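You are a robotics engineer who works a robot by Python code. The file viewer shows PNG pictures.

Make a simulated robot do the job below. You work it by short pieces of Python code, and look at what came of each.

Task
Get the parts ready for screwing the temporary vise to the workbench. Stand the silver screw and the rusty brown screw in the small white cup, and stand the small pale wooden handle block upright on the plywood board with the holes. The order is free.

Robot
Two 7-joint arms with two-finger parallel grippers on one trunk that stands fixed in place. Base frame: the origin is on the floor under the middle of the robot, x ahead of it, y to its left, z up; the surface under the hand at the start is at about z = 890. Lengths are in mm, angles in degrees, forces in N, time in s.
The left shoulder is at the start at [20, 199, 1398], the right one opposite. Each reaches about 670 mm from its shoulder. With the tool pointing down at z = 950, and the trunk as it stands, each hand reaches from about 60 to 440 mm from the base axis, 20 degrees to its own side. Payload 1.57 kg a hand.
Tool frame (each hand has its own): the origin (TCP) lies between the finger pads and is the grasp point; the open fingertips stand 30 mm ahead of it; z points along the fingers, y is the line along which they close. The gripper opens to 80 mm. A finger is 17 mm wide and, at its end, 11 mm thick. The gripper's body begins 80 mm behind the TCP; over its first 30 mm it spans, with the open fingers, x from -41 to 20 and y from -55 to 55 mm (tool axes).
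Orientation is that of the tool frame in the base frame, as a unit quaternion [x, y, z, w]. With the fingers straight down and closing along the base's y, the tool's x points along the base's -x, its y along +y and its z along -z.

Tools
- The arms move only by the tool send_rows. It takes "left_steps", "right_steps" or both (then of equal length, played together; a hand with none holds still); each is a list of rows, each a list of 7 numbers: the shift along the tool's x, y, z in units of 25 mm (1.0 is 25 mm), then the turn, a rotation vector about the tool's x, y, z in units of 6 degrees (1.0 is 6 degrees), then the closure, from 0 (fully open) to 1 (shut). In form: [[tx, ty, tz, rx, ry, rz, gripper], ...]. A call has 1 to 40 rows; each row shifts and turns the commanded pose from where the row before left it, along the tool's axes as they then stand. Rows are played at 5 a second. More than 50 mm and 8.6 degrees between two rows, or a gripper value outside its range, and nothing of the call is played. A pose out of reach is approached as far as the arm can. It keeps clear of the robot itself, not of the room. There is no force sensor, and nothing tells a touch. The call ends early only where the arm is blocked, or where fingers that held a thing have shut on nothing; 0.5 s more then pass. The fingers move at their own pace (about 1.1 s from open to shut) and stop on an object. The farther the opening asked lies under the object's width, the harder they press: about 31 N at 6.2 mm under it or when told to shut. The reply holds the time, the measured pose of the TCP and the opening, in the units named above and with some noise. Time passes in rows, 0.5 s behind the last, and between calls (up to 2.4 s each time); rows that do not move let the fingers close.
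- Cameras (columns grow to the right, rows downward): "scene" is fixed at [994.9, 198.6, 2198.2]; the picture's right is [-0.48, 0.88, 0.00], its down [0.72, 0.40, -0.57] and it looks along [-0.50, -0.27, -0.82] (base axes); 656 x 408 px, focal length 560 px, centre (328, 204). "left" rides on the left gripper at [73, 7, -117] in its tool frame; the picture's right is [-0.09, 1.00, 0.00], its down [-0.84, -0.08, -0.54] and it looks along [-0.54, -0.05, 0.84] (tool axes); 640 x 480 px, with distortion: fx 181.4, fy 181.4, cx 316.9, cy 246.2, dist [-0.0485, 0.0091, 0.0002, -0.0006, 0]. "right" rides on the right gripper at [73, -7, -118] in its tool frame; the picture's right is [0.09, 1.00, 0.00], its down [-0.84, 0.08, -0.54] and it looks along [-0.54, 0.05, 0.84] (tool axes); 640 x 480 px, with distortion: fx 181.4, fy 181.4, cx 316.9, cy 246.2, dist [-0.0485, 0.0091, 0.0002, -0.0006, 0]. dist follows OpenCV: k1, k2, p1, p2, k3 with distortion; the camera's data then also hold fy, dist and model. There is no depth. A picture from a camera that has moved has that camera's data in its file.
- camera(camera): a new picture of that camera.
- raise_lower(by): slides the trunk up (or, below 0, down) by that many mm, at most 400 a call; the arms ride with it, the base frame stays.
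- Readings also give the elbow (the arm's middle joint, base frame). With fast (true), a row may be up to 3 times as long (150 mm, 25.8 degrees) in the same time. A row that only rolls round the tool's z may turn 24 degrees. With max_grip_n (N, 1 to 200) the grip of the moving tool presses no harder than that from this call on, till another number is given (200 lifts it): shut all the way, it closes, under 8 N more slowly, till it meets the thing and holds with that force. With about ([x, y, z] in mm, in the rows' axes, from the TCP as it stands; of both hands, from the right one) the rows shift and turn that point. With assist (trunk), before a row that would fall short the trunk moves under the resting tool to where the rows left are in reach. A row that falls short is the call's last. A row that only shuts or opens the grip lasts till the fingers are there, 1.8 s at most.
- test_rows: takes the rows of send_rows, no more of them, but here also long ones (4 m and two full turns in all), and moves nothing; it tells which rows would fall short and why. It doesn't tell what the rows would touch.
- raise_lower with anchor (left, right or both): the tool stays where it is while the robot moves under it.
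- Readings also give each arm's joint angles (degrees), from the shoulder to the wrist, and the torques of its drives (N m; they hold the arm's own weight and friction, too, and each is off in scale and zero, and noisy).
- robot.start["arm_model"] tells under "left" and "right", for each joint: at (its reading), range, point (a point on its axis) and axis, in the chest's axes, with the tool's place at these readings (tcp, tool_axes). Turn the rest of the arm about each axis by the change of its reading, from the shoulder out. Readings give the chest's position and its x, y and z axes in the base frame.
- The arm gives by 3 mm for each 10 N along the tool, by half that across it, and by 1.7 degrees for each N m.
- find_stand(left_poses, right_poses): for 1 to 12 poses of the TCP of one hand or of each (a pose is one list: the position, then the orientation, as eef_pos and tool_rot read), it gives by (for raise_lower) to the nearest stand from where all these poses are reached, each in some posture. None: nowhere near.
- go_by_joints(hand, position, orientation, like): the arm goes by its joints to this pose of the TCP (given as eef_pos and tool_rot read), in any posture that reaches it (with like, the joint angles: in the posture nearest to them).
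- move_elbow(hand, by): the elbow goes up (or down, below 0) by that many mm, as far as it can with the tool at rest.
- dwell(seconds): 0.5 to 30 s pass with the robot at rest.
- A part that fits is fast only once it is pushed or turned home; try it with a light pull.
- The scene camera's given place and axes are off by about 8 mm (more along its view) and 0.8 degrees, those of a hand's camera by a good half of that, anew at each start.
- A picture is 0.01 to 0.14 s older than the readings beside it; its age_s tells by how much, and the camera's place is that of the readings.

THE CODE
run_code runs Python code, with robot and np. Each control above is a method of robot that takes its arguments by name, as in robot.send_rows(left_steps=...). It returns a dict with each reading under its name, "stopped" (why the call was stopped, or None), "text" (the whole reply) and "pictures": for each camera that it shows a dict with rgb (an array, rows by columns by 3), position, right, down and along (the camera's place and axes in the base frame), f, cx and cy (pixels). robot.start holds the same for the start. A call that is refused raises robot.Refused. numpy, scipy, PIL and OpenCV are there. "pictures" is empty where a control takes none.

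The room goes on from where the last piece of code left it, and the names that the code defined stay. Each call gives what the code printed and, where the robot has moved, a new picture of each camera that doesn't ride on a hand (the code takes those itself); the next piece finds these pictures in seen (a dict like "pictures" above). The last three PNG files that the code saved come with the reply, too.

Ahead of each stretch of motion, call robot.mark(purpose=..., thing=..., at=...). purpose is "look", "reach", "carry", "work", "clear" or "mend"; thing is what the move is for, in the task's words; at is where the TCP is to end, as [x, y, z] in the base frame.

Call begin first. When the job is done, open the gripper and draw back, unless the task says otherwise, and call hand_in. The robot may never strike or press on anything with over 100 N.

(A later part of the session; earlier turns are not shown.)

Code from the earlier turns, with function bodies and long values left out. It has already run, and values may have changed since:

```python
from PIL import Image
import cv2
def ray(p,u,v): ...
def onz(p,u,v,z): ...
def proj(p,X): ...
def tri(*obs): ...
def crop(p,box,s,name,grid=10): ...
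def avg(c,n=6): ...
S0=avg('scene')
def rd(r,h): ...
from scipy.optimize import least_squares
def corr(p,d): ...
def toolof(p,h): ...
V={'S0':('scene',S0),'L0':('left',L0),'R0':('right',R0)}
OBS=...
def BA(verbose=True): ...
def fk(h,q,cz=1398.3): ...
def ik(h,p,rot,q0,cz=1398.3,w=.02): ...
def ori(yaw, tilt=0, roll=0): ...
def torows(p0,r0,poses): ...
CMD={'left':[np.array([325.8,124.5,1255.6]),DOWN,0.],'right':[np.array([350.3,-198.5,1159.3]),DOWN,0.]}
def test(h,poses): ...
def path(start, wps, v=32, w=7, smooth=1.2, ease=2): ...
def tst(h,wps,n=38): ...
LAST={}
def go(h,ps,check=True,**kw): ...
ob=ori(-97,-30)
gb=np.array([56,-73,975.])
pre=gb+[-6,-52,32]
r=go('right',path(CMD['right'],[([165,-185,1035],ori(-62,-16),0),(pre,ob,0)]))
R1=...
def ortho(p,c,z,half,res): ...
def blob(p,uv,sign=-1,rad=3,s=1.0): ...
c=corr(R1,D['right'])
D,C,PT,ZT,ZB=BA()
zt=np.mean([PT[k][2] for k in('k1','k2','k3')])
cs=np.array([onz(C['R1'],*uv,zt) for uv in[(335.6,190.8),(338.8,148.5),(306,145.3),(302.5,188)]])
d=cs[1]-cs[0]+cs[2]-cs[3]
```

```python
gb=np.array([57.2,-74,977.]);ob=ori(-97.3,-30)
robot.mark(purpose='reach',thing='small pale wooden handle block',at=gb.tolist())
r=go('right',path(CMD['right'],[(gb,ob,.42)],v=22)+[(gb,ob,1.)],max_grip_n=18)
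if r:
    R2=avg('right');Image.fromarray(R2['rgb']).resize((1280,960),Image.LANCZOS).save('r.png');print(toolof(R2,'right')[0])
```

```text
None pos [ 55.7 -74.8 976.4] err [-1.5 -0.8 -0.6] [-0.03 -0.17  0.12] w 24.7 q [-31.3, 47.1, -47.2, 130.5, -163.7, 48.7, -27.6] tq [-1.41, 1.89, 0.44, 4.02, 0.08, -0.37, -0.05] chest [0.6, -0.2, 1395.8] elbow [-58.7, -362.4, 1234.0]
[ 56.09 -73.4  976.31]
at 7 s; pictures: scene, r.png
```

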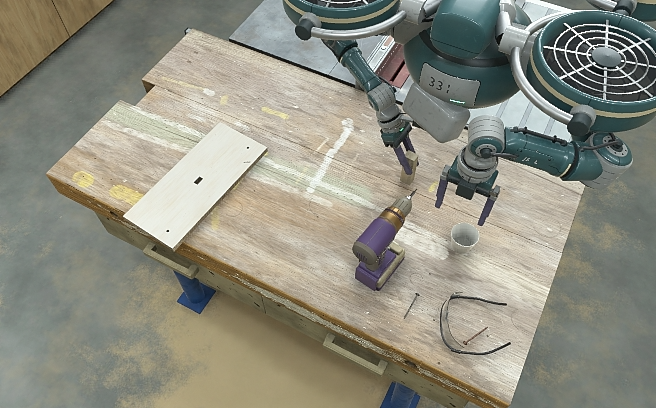

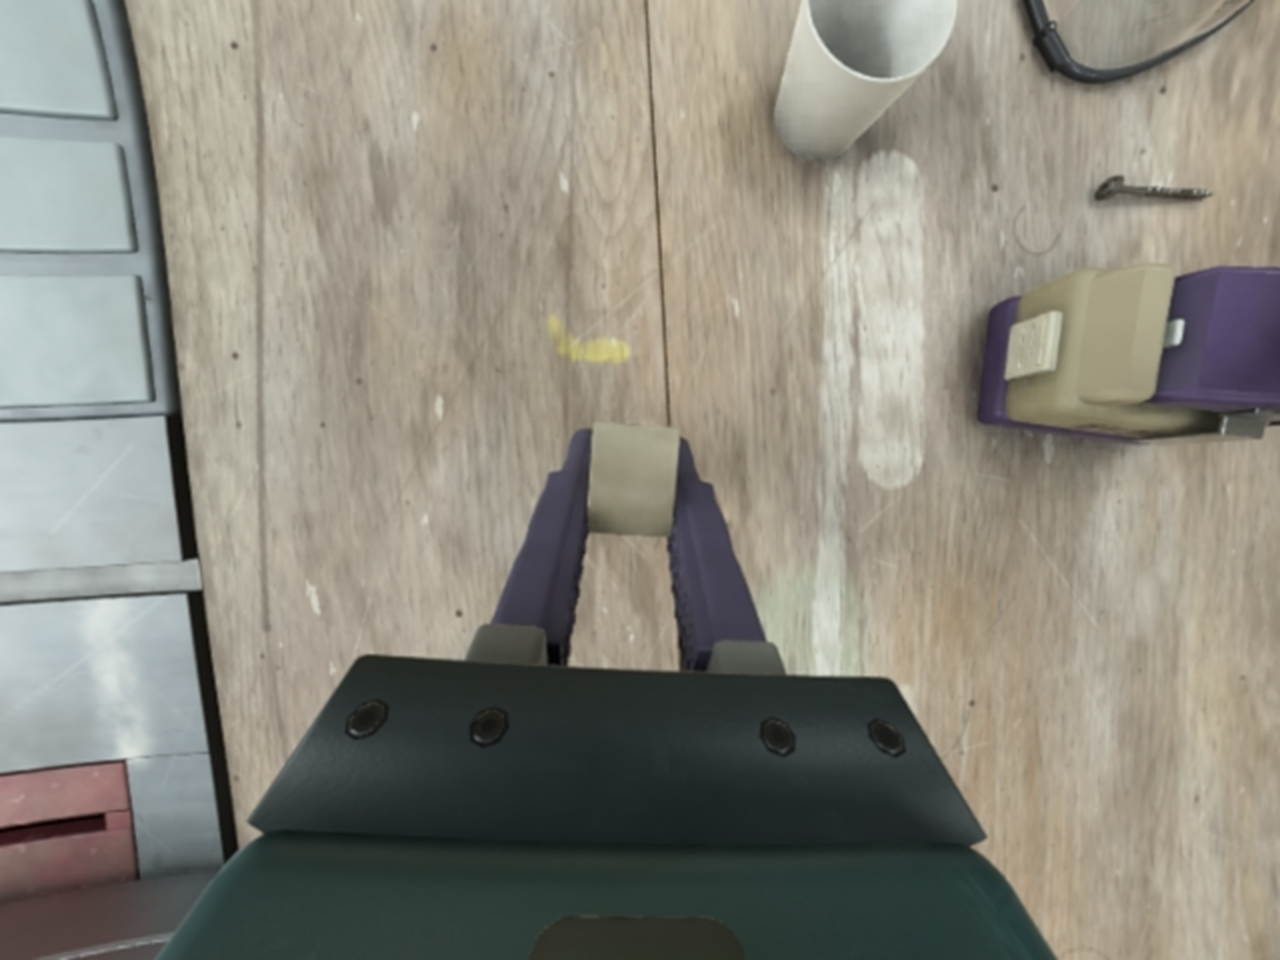

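```python
o2=ori(-187,-30);pb=np.array([240,-565,993.])
robot.mark(purpose='carry',thing='small pale wooden handle block',at=pb.tolist())
r=go('right',path(CMD['right'],[(gb+[3,0,30],ob,1),([185,-200,1022],ori(-133,-30),1),([238,-555,1032],o2,1),(pb+[0,0,14],o2,1)],smooth=.8))
if r:
    R3=avg('right');S3=avg('scene');Image.fromarray(R3['rgb']).resize((1280,960),Image.LANCZOS).save('r.png');print(toolof(R3,'right')[0]);crop(S3,(180,90,290,200),8,'a.png')
```

```text
None pos [ 238.8 -563.3 1007.6] err [-1.2  1.7  0.6] [-0.06 -0.07  0.1 ] w 24.4 q [-23.3, 55.9, 22.0, 59.1, -93.2, 46.7, -44.8] tq [1.47, 8.14, 3.83, 1.86, 0.16, -0.5, -0.02] chest [0.7, -0.6, 1398.4] elbow [-6.8, -399.4, 1274.2]
[ 238.3  -565.02 1006.4 ]
at 11 s; pictures: scene, r.png, a.png
```

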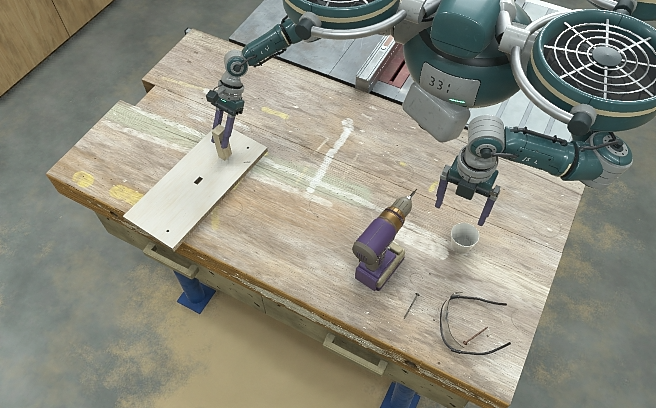

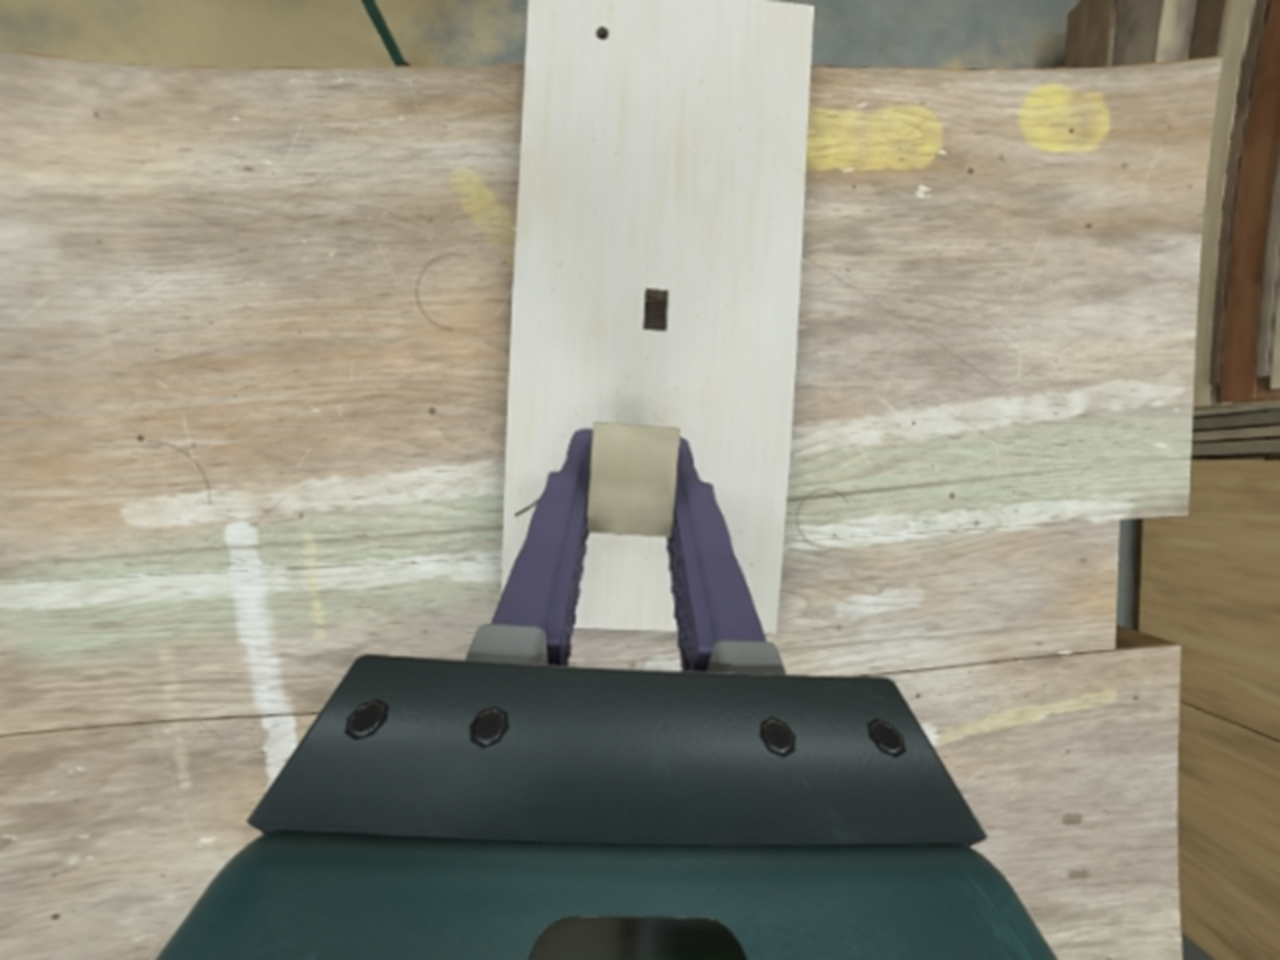

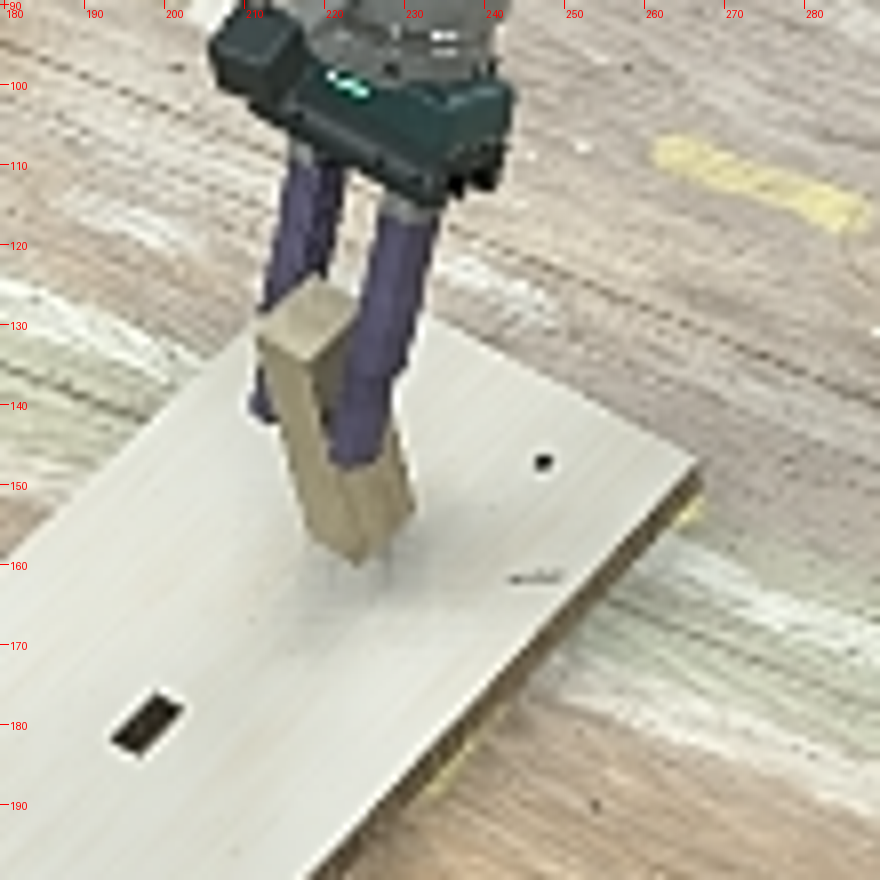

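```python
def addview(nm,cam,p,feats,tol=2):
    V[nm]=(cam,p);c=corr(p,D[cam])
    for n,sg,s in feats:
        uv=proj(c,PT[n]);b=blob(c,uv,sg,3,s);print(n,uv,np.round(b[0],2),round(b[1],1))
        if np.linalg.norm(uv-b[0])<tol: OBS[n][1][nm]=b[0]
addview('R2','right',R2,[('A',-1,1),('B',-1,1),('F',-1,1),('I',1,1)])
addview('R3','right',R3,[('F',-1,1),('G',-1,1),('H',1,1.5),('h3',-1,2),('h2',-1,6)],3)
OBS['c2'][1]['R3']=(406.6,2.3)
D,C,PT,ZT,ZB=BA()
```

```text
A [496.3   94.42] [496.82  93.58] 27.8
B [579.46  46.4 ] [581.02  44.67] 27.5
F [485.38 351.49] [485.68 351.13] 23.2
I [367.88 153.95] [367.99 154.15] 14.2
F [ 65.27 218.17] [ 61.41 218.37] 12.3
G [213.72 204.42] [215.64 205.2 ] 23.0
H [458.79  94.3 ] [460.45  95.41] 23.1
h3 [299.63  15.61] [300.77  16.29] 74.1
h2 [326.8  153.63] [327.41 154.64] 66.5
{'scene': array([-5.48, -0.8 , 12.6 , -0.72, -0.23,  0.77]), 'left': array([0.89, 1.17, 7.62, 0.06, 0.04, 0.11]), 'right': array([ 1.89,  0.92,  7.77, -0.06, -0.1 ,  0.47])} [890.4 908.2   8.1  40.8  28.2] [1.3 1.4 0.2 0.3 1.1]
[]
A [301.9 100.8 890.4] [0.7 0.7 1.3]
B [413.6 157.4 890.3] [1.  0.9 1.3]
C [391.2 286.1 890.4] [1.1 1.1 1.3]
D [361.3 260.3 890.4] [1.1 1.1 1.3]
E [506.9 207.8 890.4] [1.2 1.1 1.3]
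F [ 284.  -237.4  890.4] [0.7 0.6 1.3]
G [ 291.2 -438.9  890.3] [0.7 0.6 1.3]
H [ 434.5 -788.1  890.4] [1.  1.2 1.3]
I [128.7  26.1 890.4] [0.6 0.6 1.3]
J [472.4   4.4 890.4] [1.  0.9 1.3]
h1 [ 178.1 -530.1  908.2] [0.7 0.9 1.4]
h2 [ 344.3 -589.9  908.3] [0.8 0.8 1.4]
h3 [ 519.4 -565.3  908.2] [1.  0.9 1.4]
c1 [ 557.  -521.7  908.2] [1.1 1.1 1.4]
c2 [ 538.5 -702.6  908.3] [1.1 1.1 1.4]
c3 [ 150.4 -480.   908.2] [0.8 1.2 1.4]
bit [ 213.7    0.6 1091.7] [0.5 0.6 1.3]
k1 [  67.7  -88.1 1002.4] [0.6 0.7 1.9]
k2 [  71.5  -57.8 1004.1] [0.6 0.8 1.8]
k3 [  47.7  -53.8 1001.9] [0.6 1.  1.9]
sh [372.4  95.7 896.4] [0.9 0.8 1.4]
st [445.3  91.6 893.1] [1.1 0.8 1.4]
at 11 s; pictures: none, as the robot has not moved
```

```python
pb=np.array([240,-565,994.2])
robot.mark(purpose='carry',thing='small pale wooden handle block',at=pb.tolist())
r=go('right',[(pb+[0,0,d],o2,1) for d in(8,3.5,1,0)])
R4=avg('right');print(toolof(R4,'right')[0],np.abs(R4['rgb'][205:275,290:345].astype(int)-R3['rgb'][205:275,290:345]).mean())
S4=avg('scene');crop(S4,(180,90,290,200),8,'a.png')
```

```text
None pos [ 239.3 -564.3  994.6] err [-0.7  0.7  0.4] [-0.05  0.04  0.1 ] w 24.4 q [-19.0, 54.7, 19.2, 55.0, -93.1, 46.1, -47.9] tq [1.46, 8.64, 3.16, 2.19, 0.22, -0.34, -0.04] chest [0.7, -0.6, 1398.4] elbow [5.4, -397.8, 1264.7]
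[ 238.43 -562.81  994.89] 1.5073593073593075
at 12 s; pictures: scene, a.png
```

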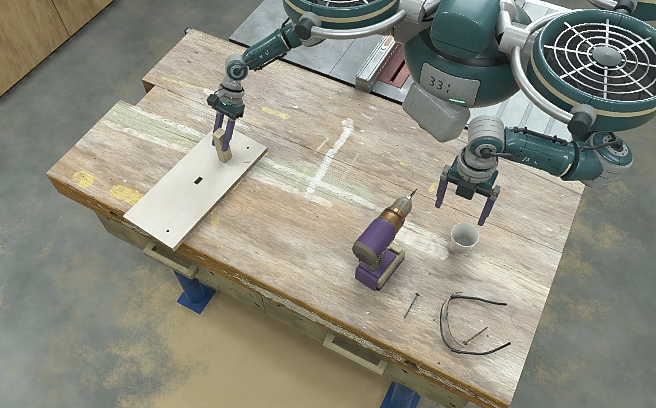

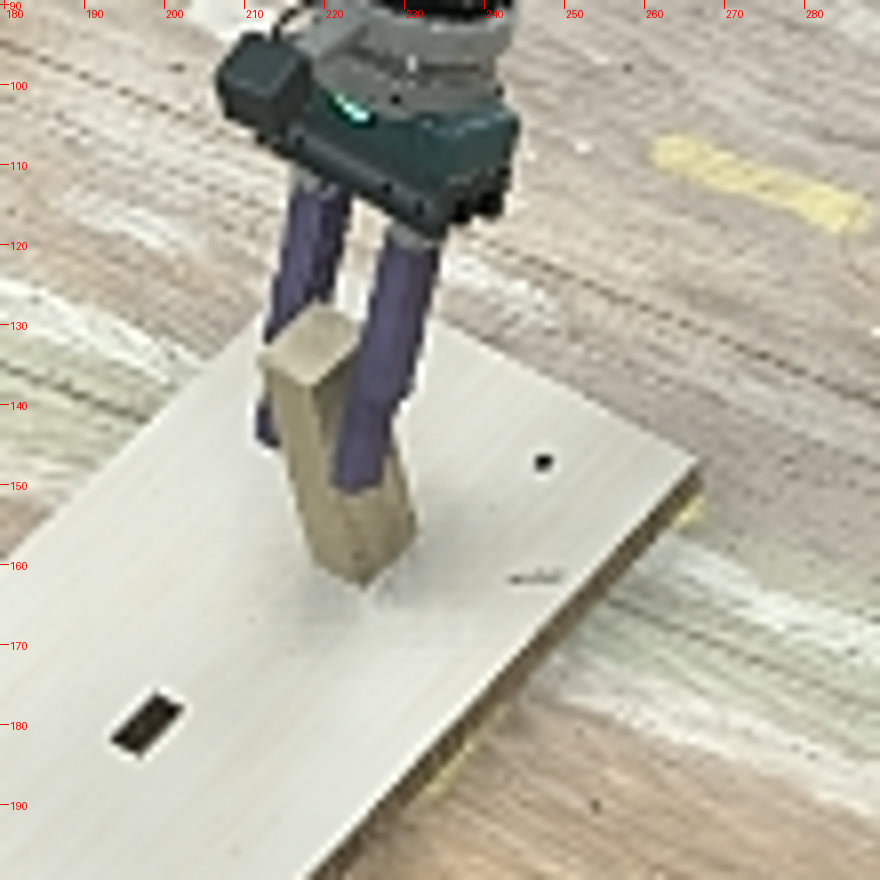

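```python
park=np.array([300,-380,1160.])
robot.mark(purpose='clear',thing='small pale wooden handle block',at=park.tolist())
ps=[(pb,o2,0.)]+path((pb,o2,0),[(pb+[-35,4,100],o2,0),(park,o2,0)],smooth=.8)
r=go('right',ps)
S5=avg('scene');crop(S5,(180,90,290,200),8,'a.png')
R5=avg('right');Image.fromarray(R5['rgb']).resize((1280,960),Image.LANCZOS).save('r.png')
```

```text
None pos [ 297.6 -380.3 1159.9] err [-2.4 -0.3 -0.1] [-0.27  0.05  0.04] w 80.0 q [-37.1, 63.5, 37.1, 128.3, -122.4, 73.9, 28.0] tq [2.8, 5.87, 3.93, 1.3, -0.13, -0.52, -0.12] chest [0.2, -0.4, 1396.7] elbow [-18.8, -421.2, 1309.2]
at 16 s; pictures: scene, a.png, r.png
```

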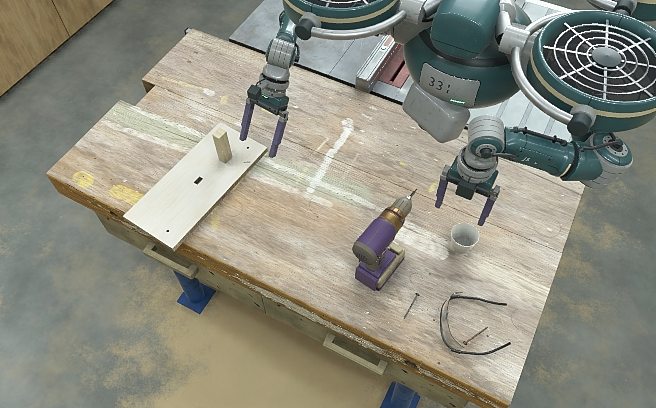

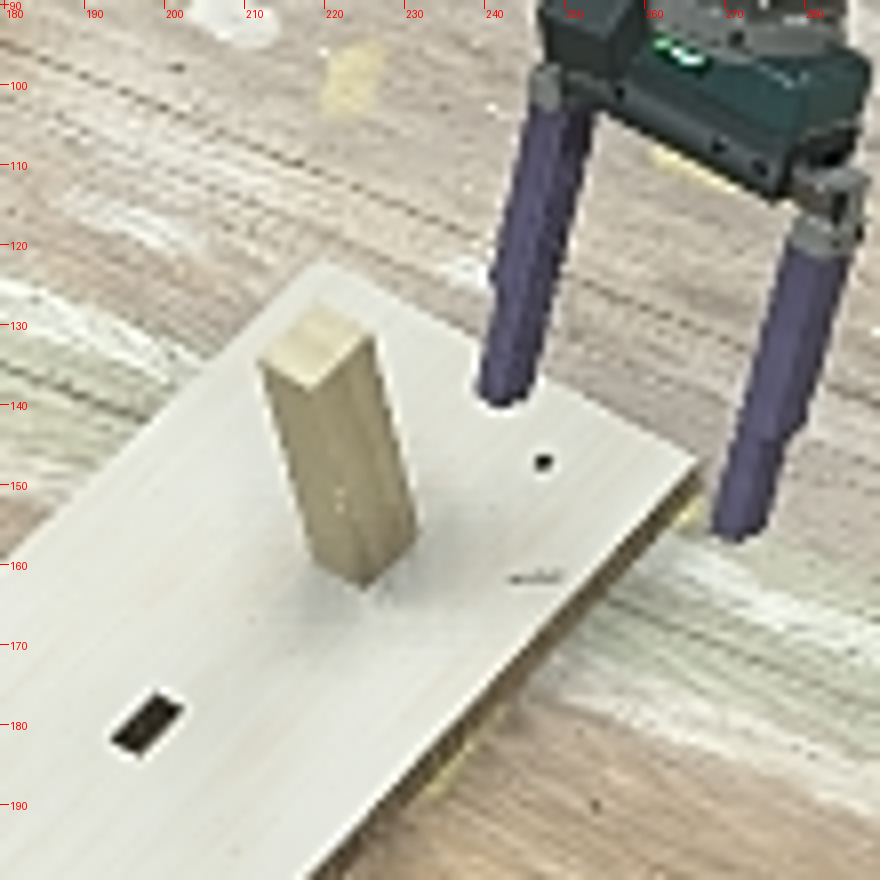

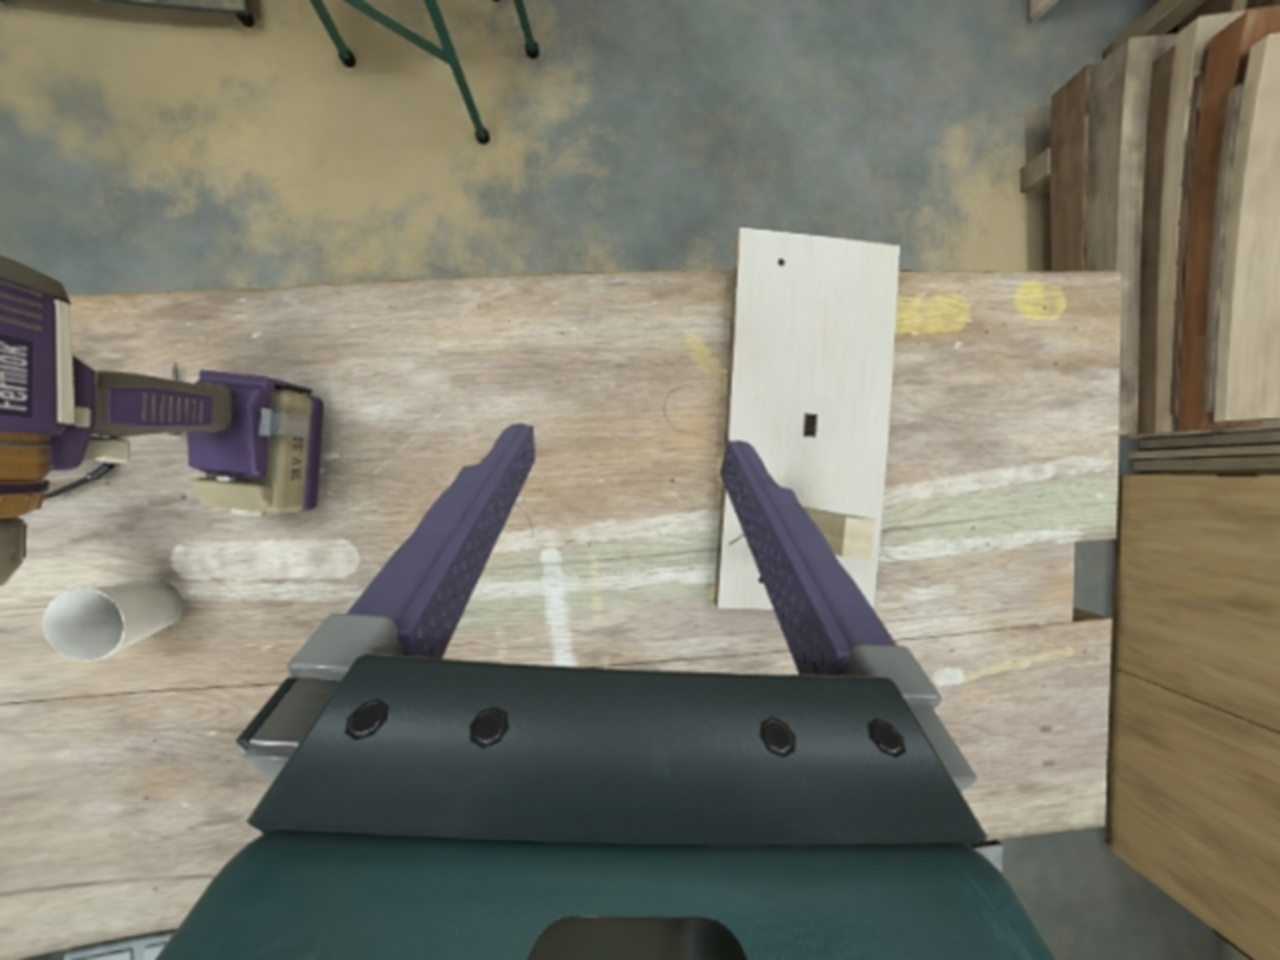

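```python
def at(tip,o,g=1,dz=0): return (np.array(tip,float)-o.apply([0,0,28])+[0,0,dz],o,g)
for dz in(100,140):
  for hd in (70,100,130):
    so=ori(-3,10);ro=ori(152,0);c1=ori(hd,-62);c2=ori(hd,-72)
    w=[at([388,95,950],so,1,dz),at([388,95,894],so,1,dz),at([380,115,980],so,1,dz),at([184,130,1025],c1,1,dz),at([184,130,952],c1,1,dz),at([184,135,1000],c1,1,dz),
       at([419,253,970],ro,1,dz),at([419,253,894],ro,1,dz),at([415,253,980],ro,1,dz),at([184,130,1025],c2,1,dz),at([184,130,952],c2,1,dz)]
    print(dz,hd,end=' ');test('left',w)
```

```text
100 70 every row is in reach
100 100 every row is in reach
100 130 left hand would fall short: row 4, 7, 8, 9, 10 (row 4: joint 3, 4, 7 at its end (1 is at the shoulder); short by 20.0 mm and 13.0 degrees; another posture of the arm reaches the last pose; with assist the robot looks for a place from which the rows are in reach)
140 70 every row is in reach
140 100 every row is in reach
140 130 left hand would fall short: row 4, 5, 6, 7, 8, 9, 10 (row 4: joint 4 at its end (1 is at the shoulder); short by 62.0 mm and 40.0 degrees; another posture of the arm reaches the last pose; with assist the robot looks for a place from which the rows are in reach)
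at 16 s; pictures: scene
```

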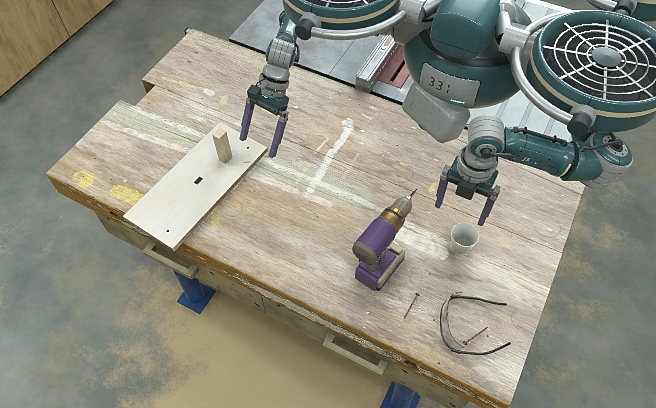

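```python
so=ori(-3.2,0);ro=ori(152,0)
dz=100;c1=ori(60,-66);c2=ori(105,-66)
w=[at([388,95,950],so,1,dz),at([388,95,892],so,1,dz),at([380,115,980],so,1,dz),at([174,124,1020],c1,1,dz),at([174,124,946],c1,1,dz),at([194,165,990],c1,1,dz),
       at([419,253,970],ro,1,dz),at([419,253,892],ro,1,dz),at([415,253,980],ro,1,dz),at([189,122,1025],c2,1,dz),at([189,122,946],c2,1,dz)]
t=test('left',w)
if 'every row' in t['text']:
    robot.mark(purpose='reach',thing='silver screw',at=[388,95,921])
    r=robot.raise_lower(by=-100);print(r['text'])
    L1=avg('left');print(toolof(L1,'left')[0])
    Image.fromarray(L1['rgb']).resize((1280,960),Image.LANCZOS).save('l.png')
```

```text
every row is in reach
t: 18.1
left_eef_pos: [325.9, 125.3, 1156.5]
left_tool_rot: [0.0, 1.0, 0.0, 0.0]
left_grip_width: 80.0
left_joint angles: [90.5, 35.2, -74.5, 104.9, 94.6, -105.1, 70.4]
left_joint torques: [9.66, 0.25, 4.77, -0.24, -0.14, 0.09, 0.03]
left_elbow: [230.3, 312.8, 1304.6]
right_eef_pos: [297.1, -380.4, 1061.2]
right_tool_rot: [0.964, -0.058, 0.258, 0.016]
right_grip_width: 80.0
right_joint angles: [-38.1, 63.7, 37.8, 128.5, -122.2, 73.4, 28.2]
right_joint torques: [1.98, 5.27, 3.64, 1.27, -0.34, -0.54, -0.05]
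right_elbow: [-20.3, -419.0, 1212.0]
trunk travel left (down, up): [-673.0, 567.0]
chest position: [0.9, 0.4, 1297.8]
chest axes: [[1.0, 0.0, 0.0], [0.0, 1.0, 0.0], [0.0, 0.0, 1.0]]
[ 325.13  124.33 1156.29]
at 18 s; pictures: scene, l.png
```

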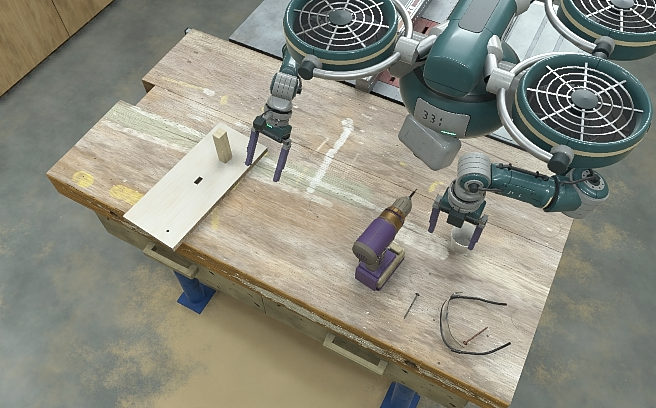

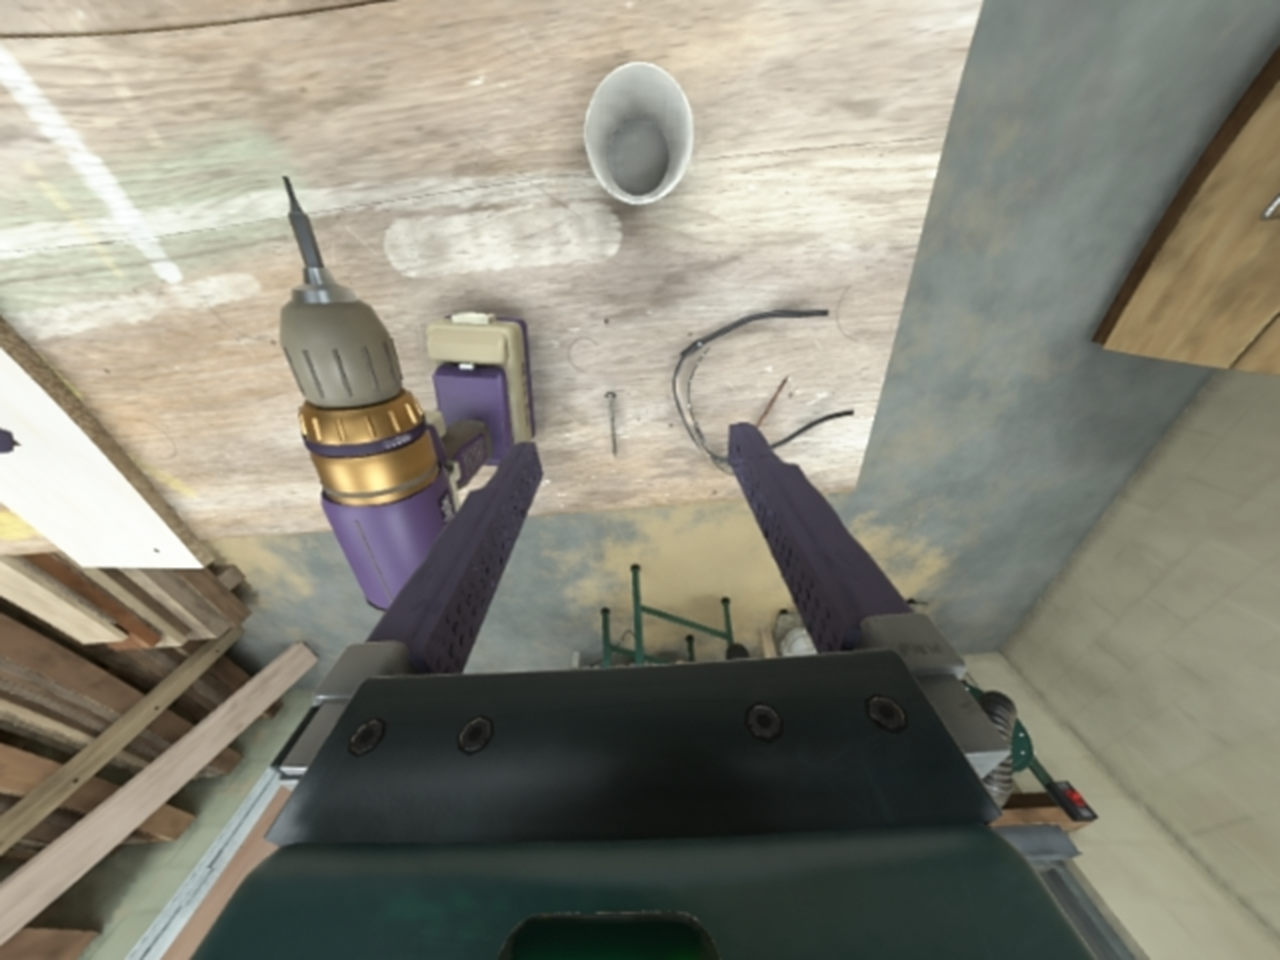

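```python
for h in CMD: CMD[h][0]=CMD[h][0]-[0,0,100]
robot.mark(purpose='reach',thing='silver screw',at=[388,95,921])
r=go('left',path(CMD['left'],[([378,102,1020],so,.66),([387,95,946],so,.66)]))
if r:
    L2=avg('left',8);print(toolof(L2,'left')[0]);S6=avg('scene')
    Image.fromarray(L2['rgb']).resize((1280,960),Image.LANCZOS).save('l.png');crop(L2,(270,165,370,285),9,'a.png');crop(S6,(380,240,460,330),10,'b.png')
```

```text
None pos [387.8  97.  945.6] err [ 0.8  2.  -0.4] [0.24 0.22 0.34] w 27.8 q [68.3, 18.9, -88.5, 70.0, 72.4, -78.1, 49.8] tq [11.33, 0.25, 4.26, 0.63, -0.12, 0.01, 0.09] chest [0.3, 0.3, 1296.9] elbow [236.3, 253.4, 1208.8]
[387.83  95.52 946.93]
at 20 s; pictures: scene, l.png, a.png, b.png
```

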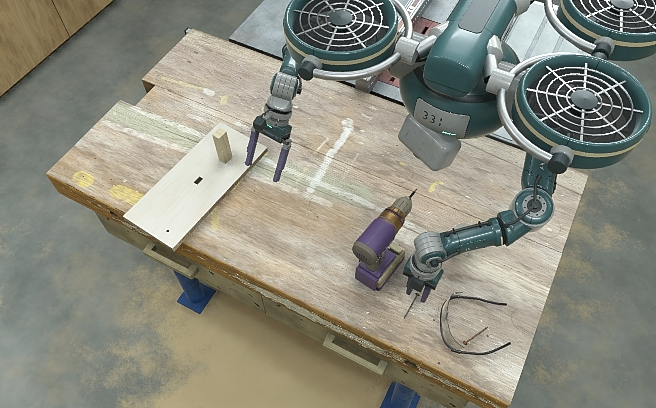

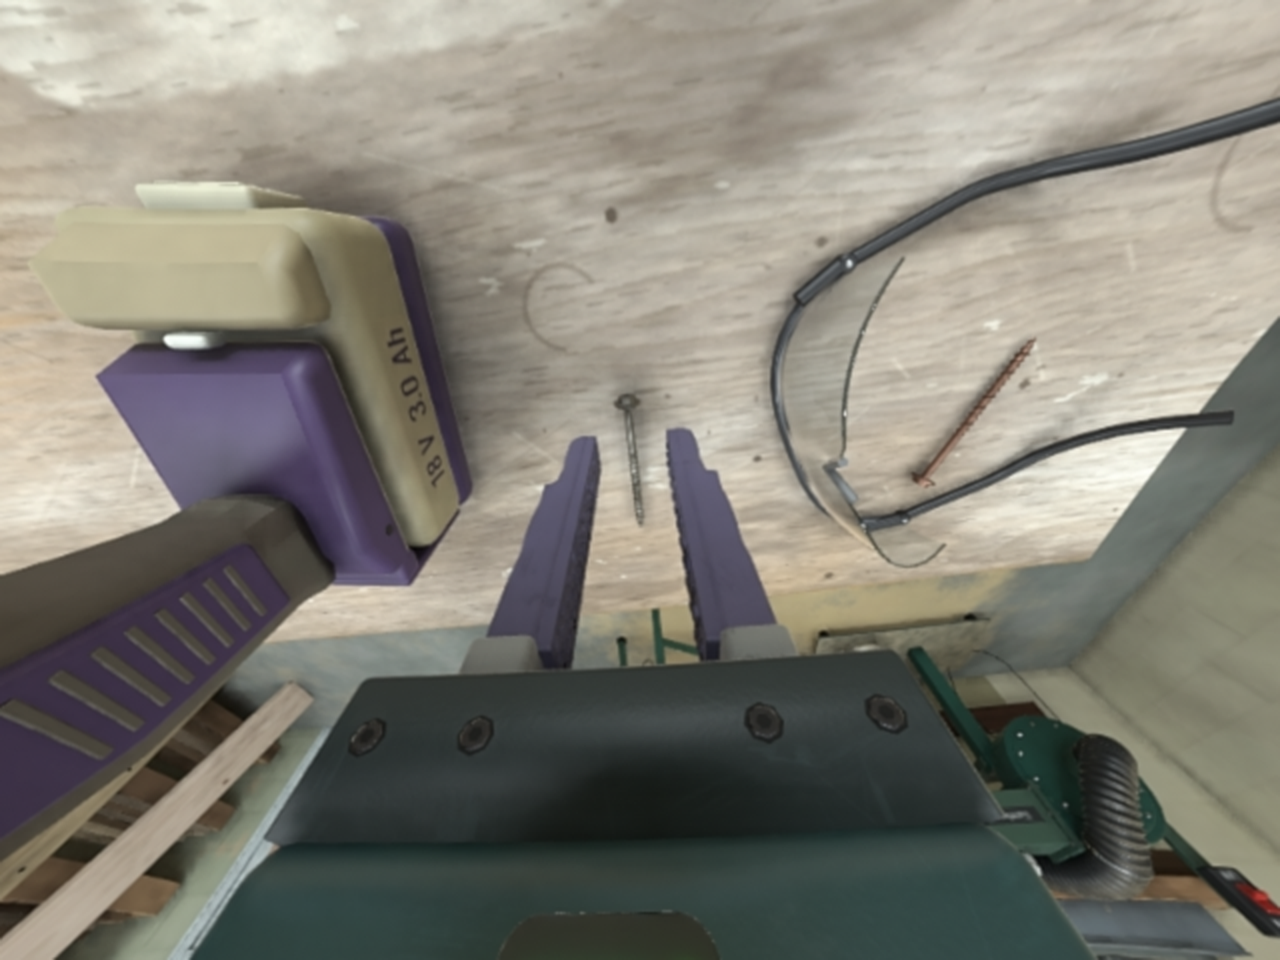

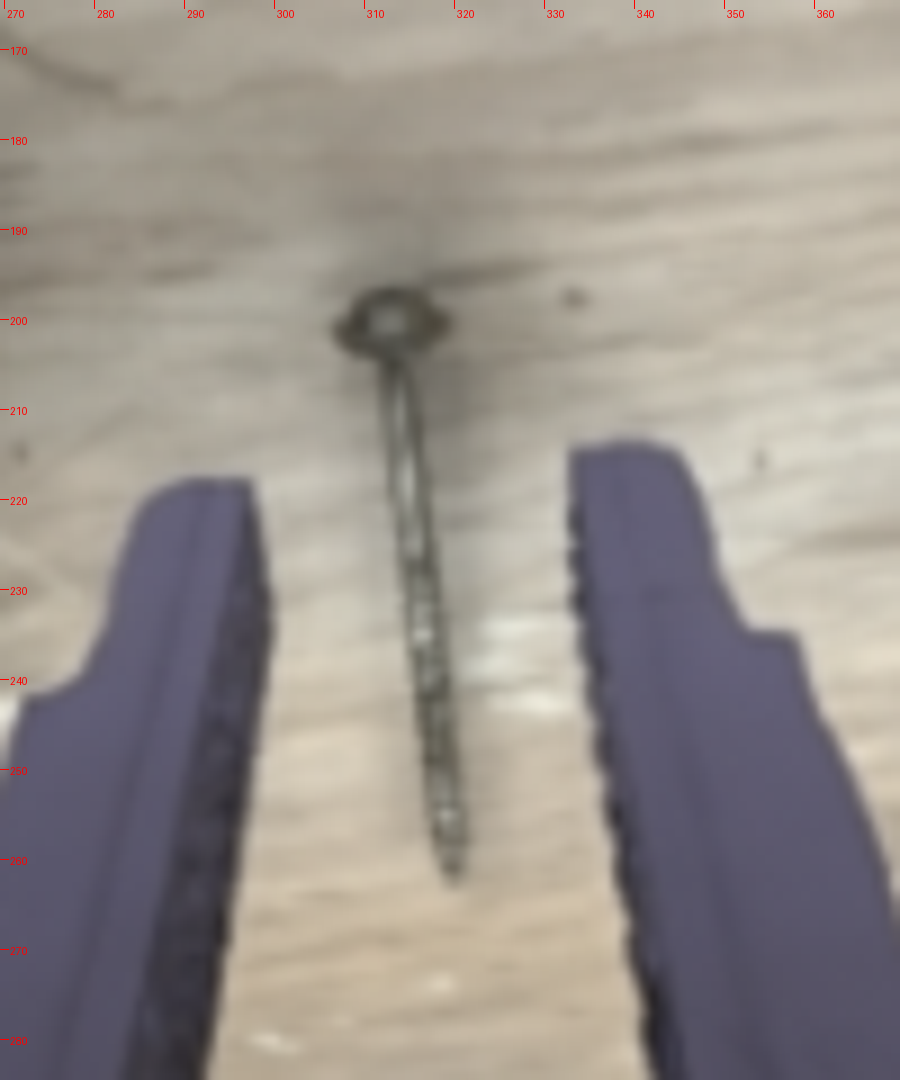

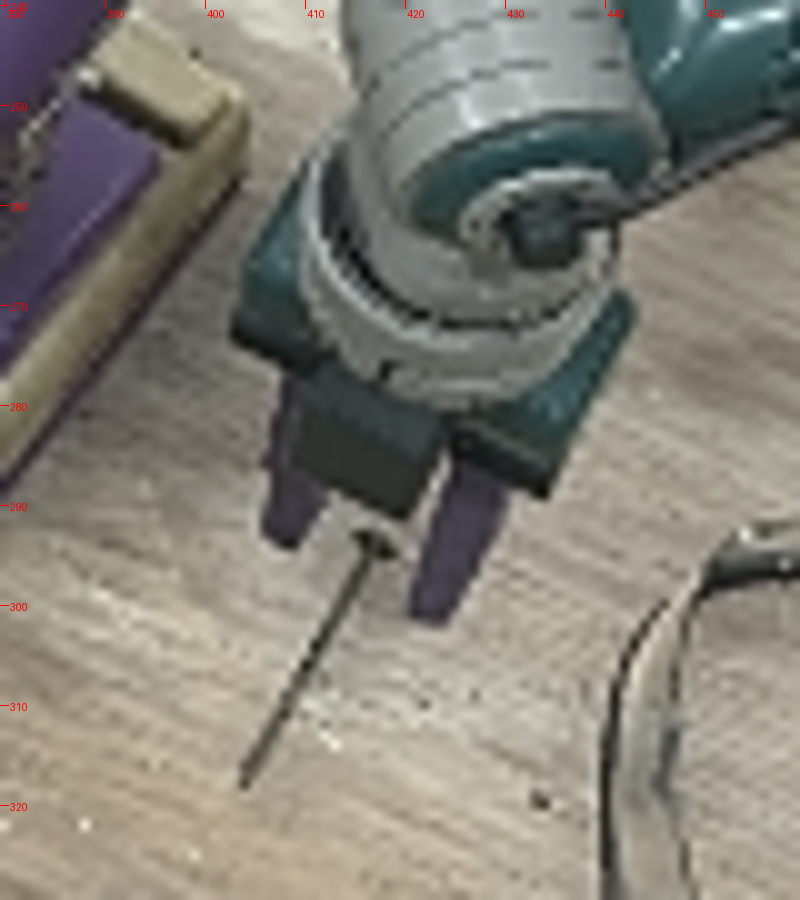

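```python
addview('L1','left',L1,[('A',-1,1),('B',-1,1),('C',-1,1),('D',1,1),('I',1,1)])
addview('L2','left',L2,[('A',-1,2),('B',-1,1.3),('C',-1,1.3),('D',1,1.5),('E',-1,1.2)],3)
OBS['sh'][1]['L2']=(313,200.5);OBS['st'][1]['L2']=(320,262.7)
OBS['rh']=(None,{'S0':(464.5,342.5),'L0':(364.3,203.5),'L2':(461.3,240)})
OBS['rt']=(None,{'S0':(487.3,326.7),'L0':(379,177),'L2':(517.2,168.7)})
OBS['hg1']=(None,{'S0':(458,295.6),'L0':(342.7,163.8),'L2':(424.2,131.3)})
OBS['hg2']=(None,{'S0':(459,351),'L0':(363,213),'L2':(452.2,258.8)})
OBS['le2']=(None,{'S0':(463.5,347),'L2':(472,271.8)})
OBS['le1']=(None,{'S0':(462.3,291.8),'L2':(451.5,128.5)})
OBS['g2']=(None,{'S0':(510,342.5),'L0':(405.5,191.2),'L2':(616,208)})
D,C,PT,ZT,ZB=BA()
crop(L1,(280,20,360,115),10,'a.png');crop(L2,(400,150,560,300),7,'b.png');crop(R2,(375,0,490,90),9,'c.png')
```

```text
A [302.74 160.5 ] [302.87 159.96] 25.8
B [334.8  212.32] [335.07 212.17] 14.5
C [394.47 197.55] [394.99 197.16] 19.2
D [383.73 184.34] [384.   183.93] 14.7
I [237.4   41.41] [237.89  40.75] 16.9
A [305.9  105.46] [305.09 107.15] 33.7
B [378.16 227.42] [378.23 229.01] 30.1
C [511.49 190.39] [511.75 191.54] 30.3
D [495.94 160.43] [496.27 161.82] 21.0
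E [413.91 285.93] [414.01 287.21] 24.8
{'scene': array([-5.67, -0.55, 12.18, -0.71, -0.23,  0.77]), 'left': array([ 1.06,  0.78,  7.95,  0.01, -0.01,  0.11]), 'right': array([ 1.86,  0.79,  7.73, -0.08, -0.08,  0.5 ])} [890.5 908.3   8.1  40.8  28.5] [1.1 1.2 0.2 0.3 1. ]
[]
A [302.2 100.5 890.6] [0.5 0.4 1.2]
B [414.  157.4 890.4] [0.7 0.6 1.2]
C [391.3 286.  890.5] [0.8 0.8 1.2]
D [361.5 260.1 890.5] [0.7 0.7 1.2]
E [507.2 207.8 890.5] [1.  0.7 1.2]
F [ 284.2 -237.5  890.6] [0.6 0.6 1.2]
G [ 291.3 -438.9  890.4] [0.6 0.6 1.2]
H [ 434.5 -788.2  890.5] [1.  1.2 1.2]
I [129.   26.3 890.5] [0.5 0.5 1.2]
J [472.6   4.4 890.5] [0.9 0.8 1.2]
h1 [ 178.2 -530.   908.3] [0.7 0.9 1.3]
h2 [ 344.3 -590.   908.3] [0.7 0.8 1.3]
h3 [ 519.4 -565.5  908.3] [0.9 0.8 1.2]
c1 [ 557.1 -521.8  908.2] [1.  1.  1.3]
c2 [ 538.5 -702.8  908.4] [1.1 1.  1.3]
c3 [ 150.5 -479.9  908.2] [0.8 1.2 1.3]
bit [ 213.7    0.7 1091.5] [0.5 0.5 1.2]
k1 [  67.8  -88.  1002.6] [0.6 0.7 1.8]
k2 [  71.6  -57.8 1004.3] [0.6 0.8 1.7]
k3 [  47.8  -53.7 1002.1] [0.6 0.9 1.8]
sh [372.4  95.5 896.8] [0.6 0.5 1.2]
st [446.2  91.7 893.2] [0.8 0.6 1.3]
rh [435.7 244.3 897.7] [0.9 0.8 1.4]
rt [369.5 279.8 892.6] [0.8 1.  1.5]
hg1 [329.8 187.8 898.6] [0.6 0.8 1.8]
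hg2 [460.9 241.1 897.3] [0.9 0.8 1.4]
le2 [458.3 244.8 923.1] [0.9 0.8 1.3]
le1 [328.7 193.  923. ] [0.6 0.9 1.7]
g2 [400.7 335.7 928.2] [0.8 1.  1.3]
at 20 s; pictures: a.png, b.png, c.png
```

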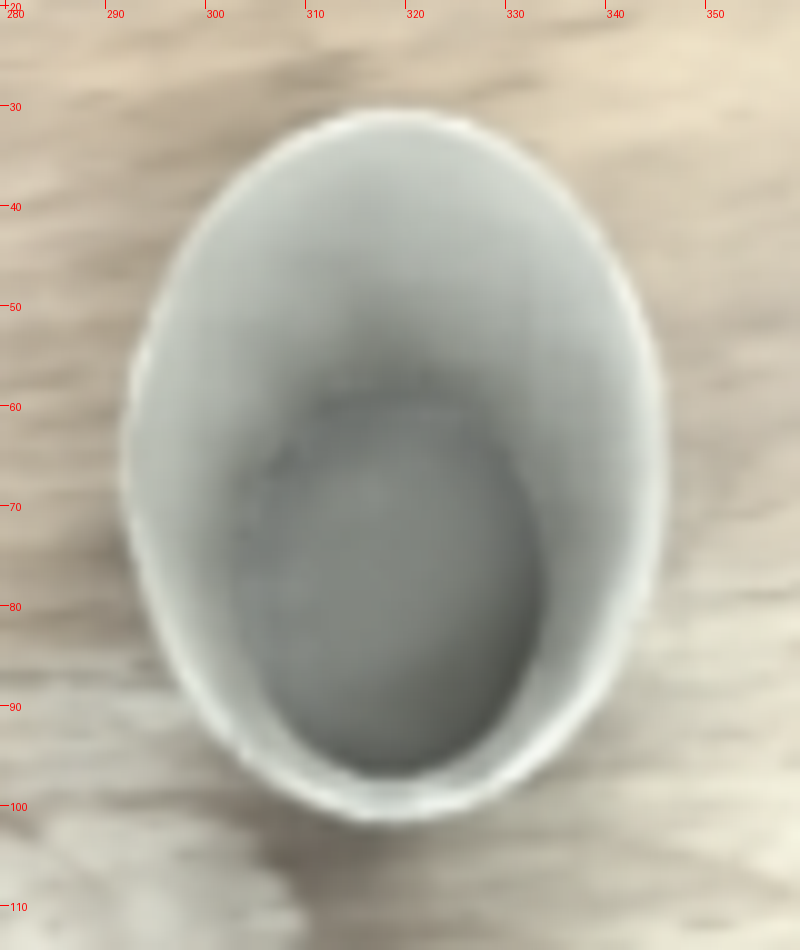

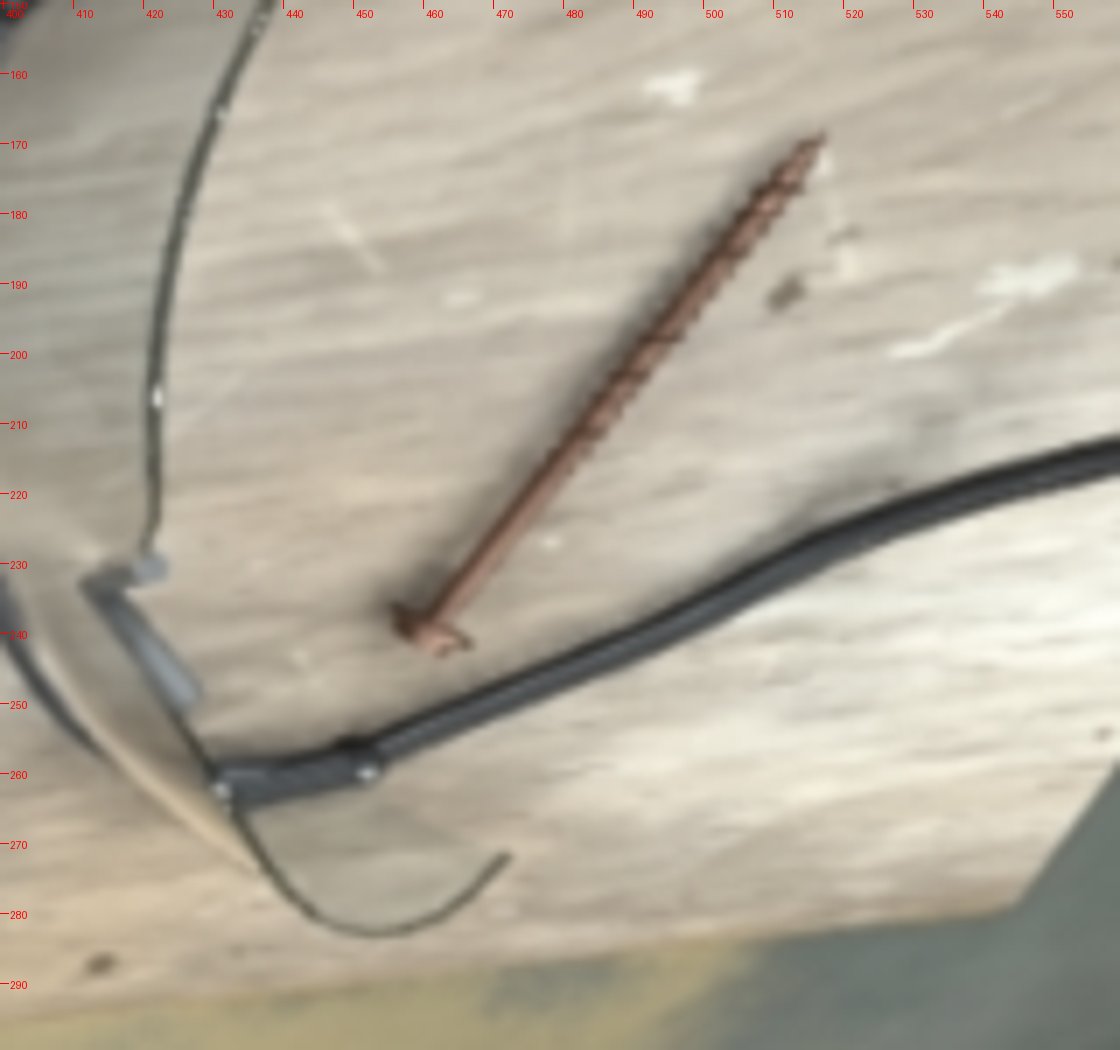

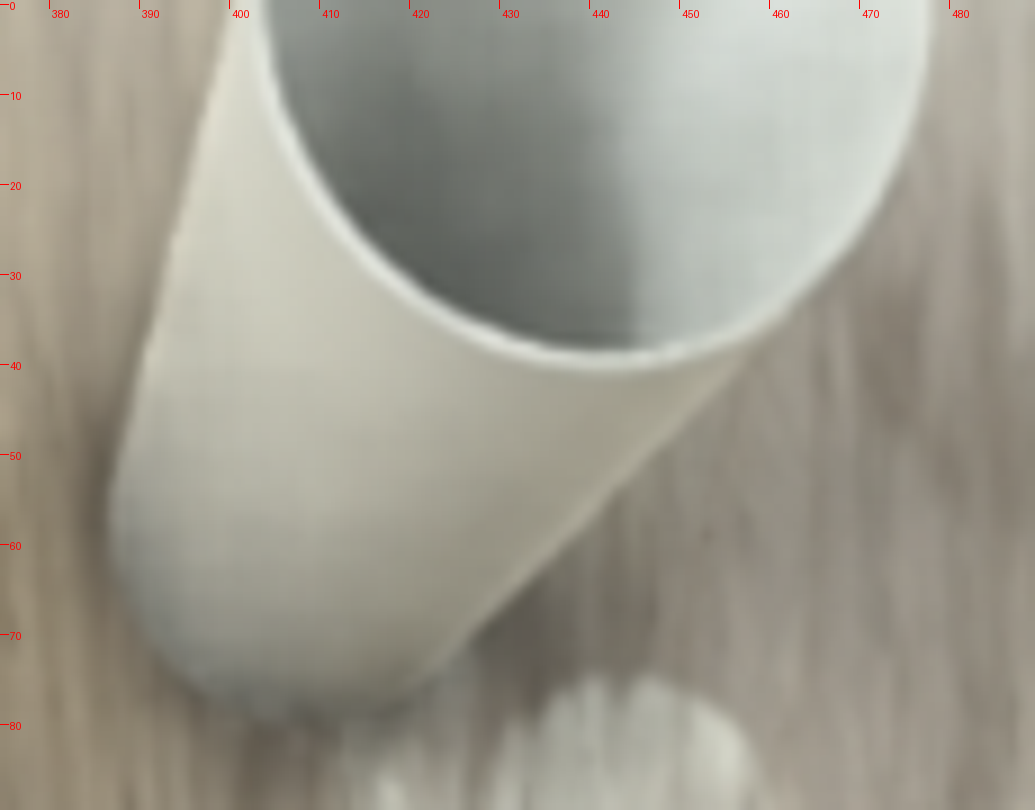

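```python
rim={'L1':[(292,66),(345.7,64),(319,30.8),(319,101.2),(300.5,41),(337.5,40.5),(303.5,94.5),(336,92)],
'R2':[(403.4,2),(406,14),(412,24.5),(426,36),(442,39.5),(457,36.2),(470,24),(477.3,2)],
'S0':[(451,233),(478.3,235.3),(466,246),(463,222.6)]}
def f(x): return [np.linalg.norm(onz(C[v],*uv,x[2])[:2]-x[:2])-x[3] for v in rim for uv in rim[v]]
s=least_squares(f,[184,141,945,36]);CUP=s.x;print(CUP,s.fun)
print([onz(C['L1'],*uv,893) for uv in[(302.5,78),(334.2,78),(318.5,97.3),(319,57)]],[onz(C['R2'],*uv,ZT) for uv in[(386.5,57),(393,73),(408,80),(421,76)]])
gs=np.array([385.3,94.5,921.2])
robot.mark(purpose='reach',thing='silver screw',at=gs.tolist())
r=go('left',path(CMD['left'],[(gs,so,.75)],v=13)+[(gs,so,1.)],max_grip_n=20)
if r:
    L3=avg('left',8);print(toolof(L3,'left')[0]);S7=avg('scene')
    crop(L3,(270,175,370,295),9,'a.png');crop(S7,(380,240,460,330),10,'b.png')
```

```text
[184.72 141.3  945.62  35.18] [ 0.67  0.29  0.51  0.36  0.29  0.5   0.08 -0.73 -0.17  0.12  0.14  0.06 -0.36 -0.09 -0.18  0.27 -0.36 -0.7   0.35 -1.05]
[array([181.74, 115.99, 893.  ]), array([186.32, 165.74, 893.  ]), array([208.75, 138.86, 893.  ]), array([159.47, 144.09, 893.  ])] [array([158.58, 143.69, 890.5 ]), array([165.59, 124.22, 890.5 ]), array([184.13, 115.91, 890.5 ]), array([201.15, 121.12, 890.5 ])]
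None pos [384.9  95.5 921.1] err [-0.4  1.  -0.1] [-0.34  0.12 -0.24] w 3.6 q [65.8, 17.2, -90.8, 65.6, 71.9, -73.3, 47.9] tq [11.28, 0.01, 4.02, 0.26, -0.08, -0.01, 0.05] chest [0.6, -0.5, 1298.4] elbow [233.8, 246.6, 1200.3]
[384.66  95.3  920.89]
at 23 s; pictures: scene, a.png, b.png
```

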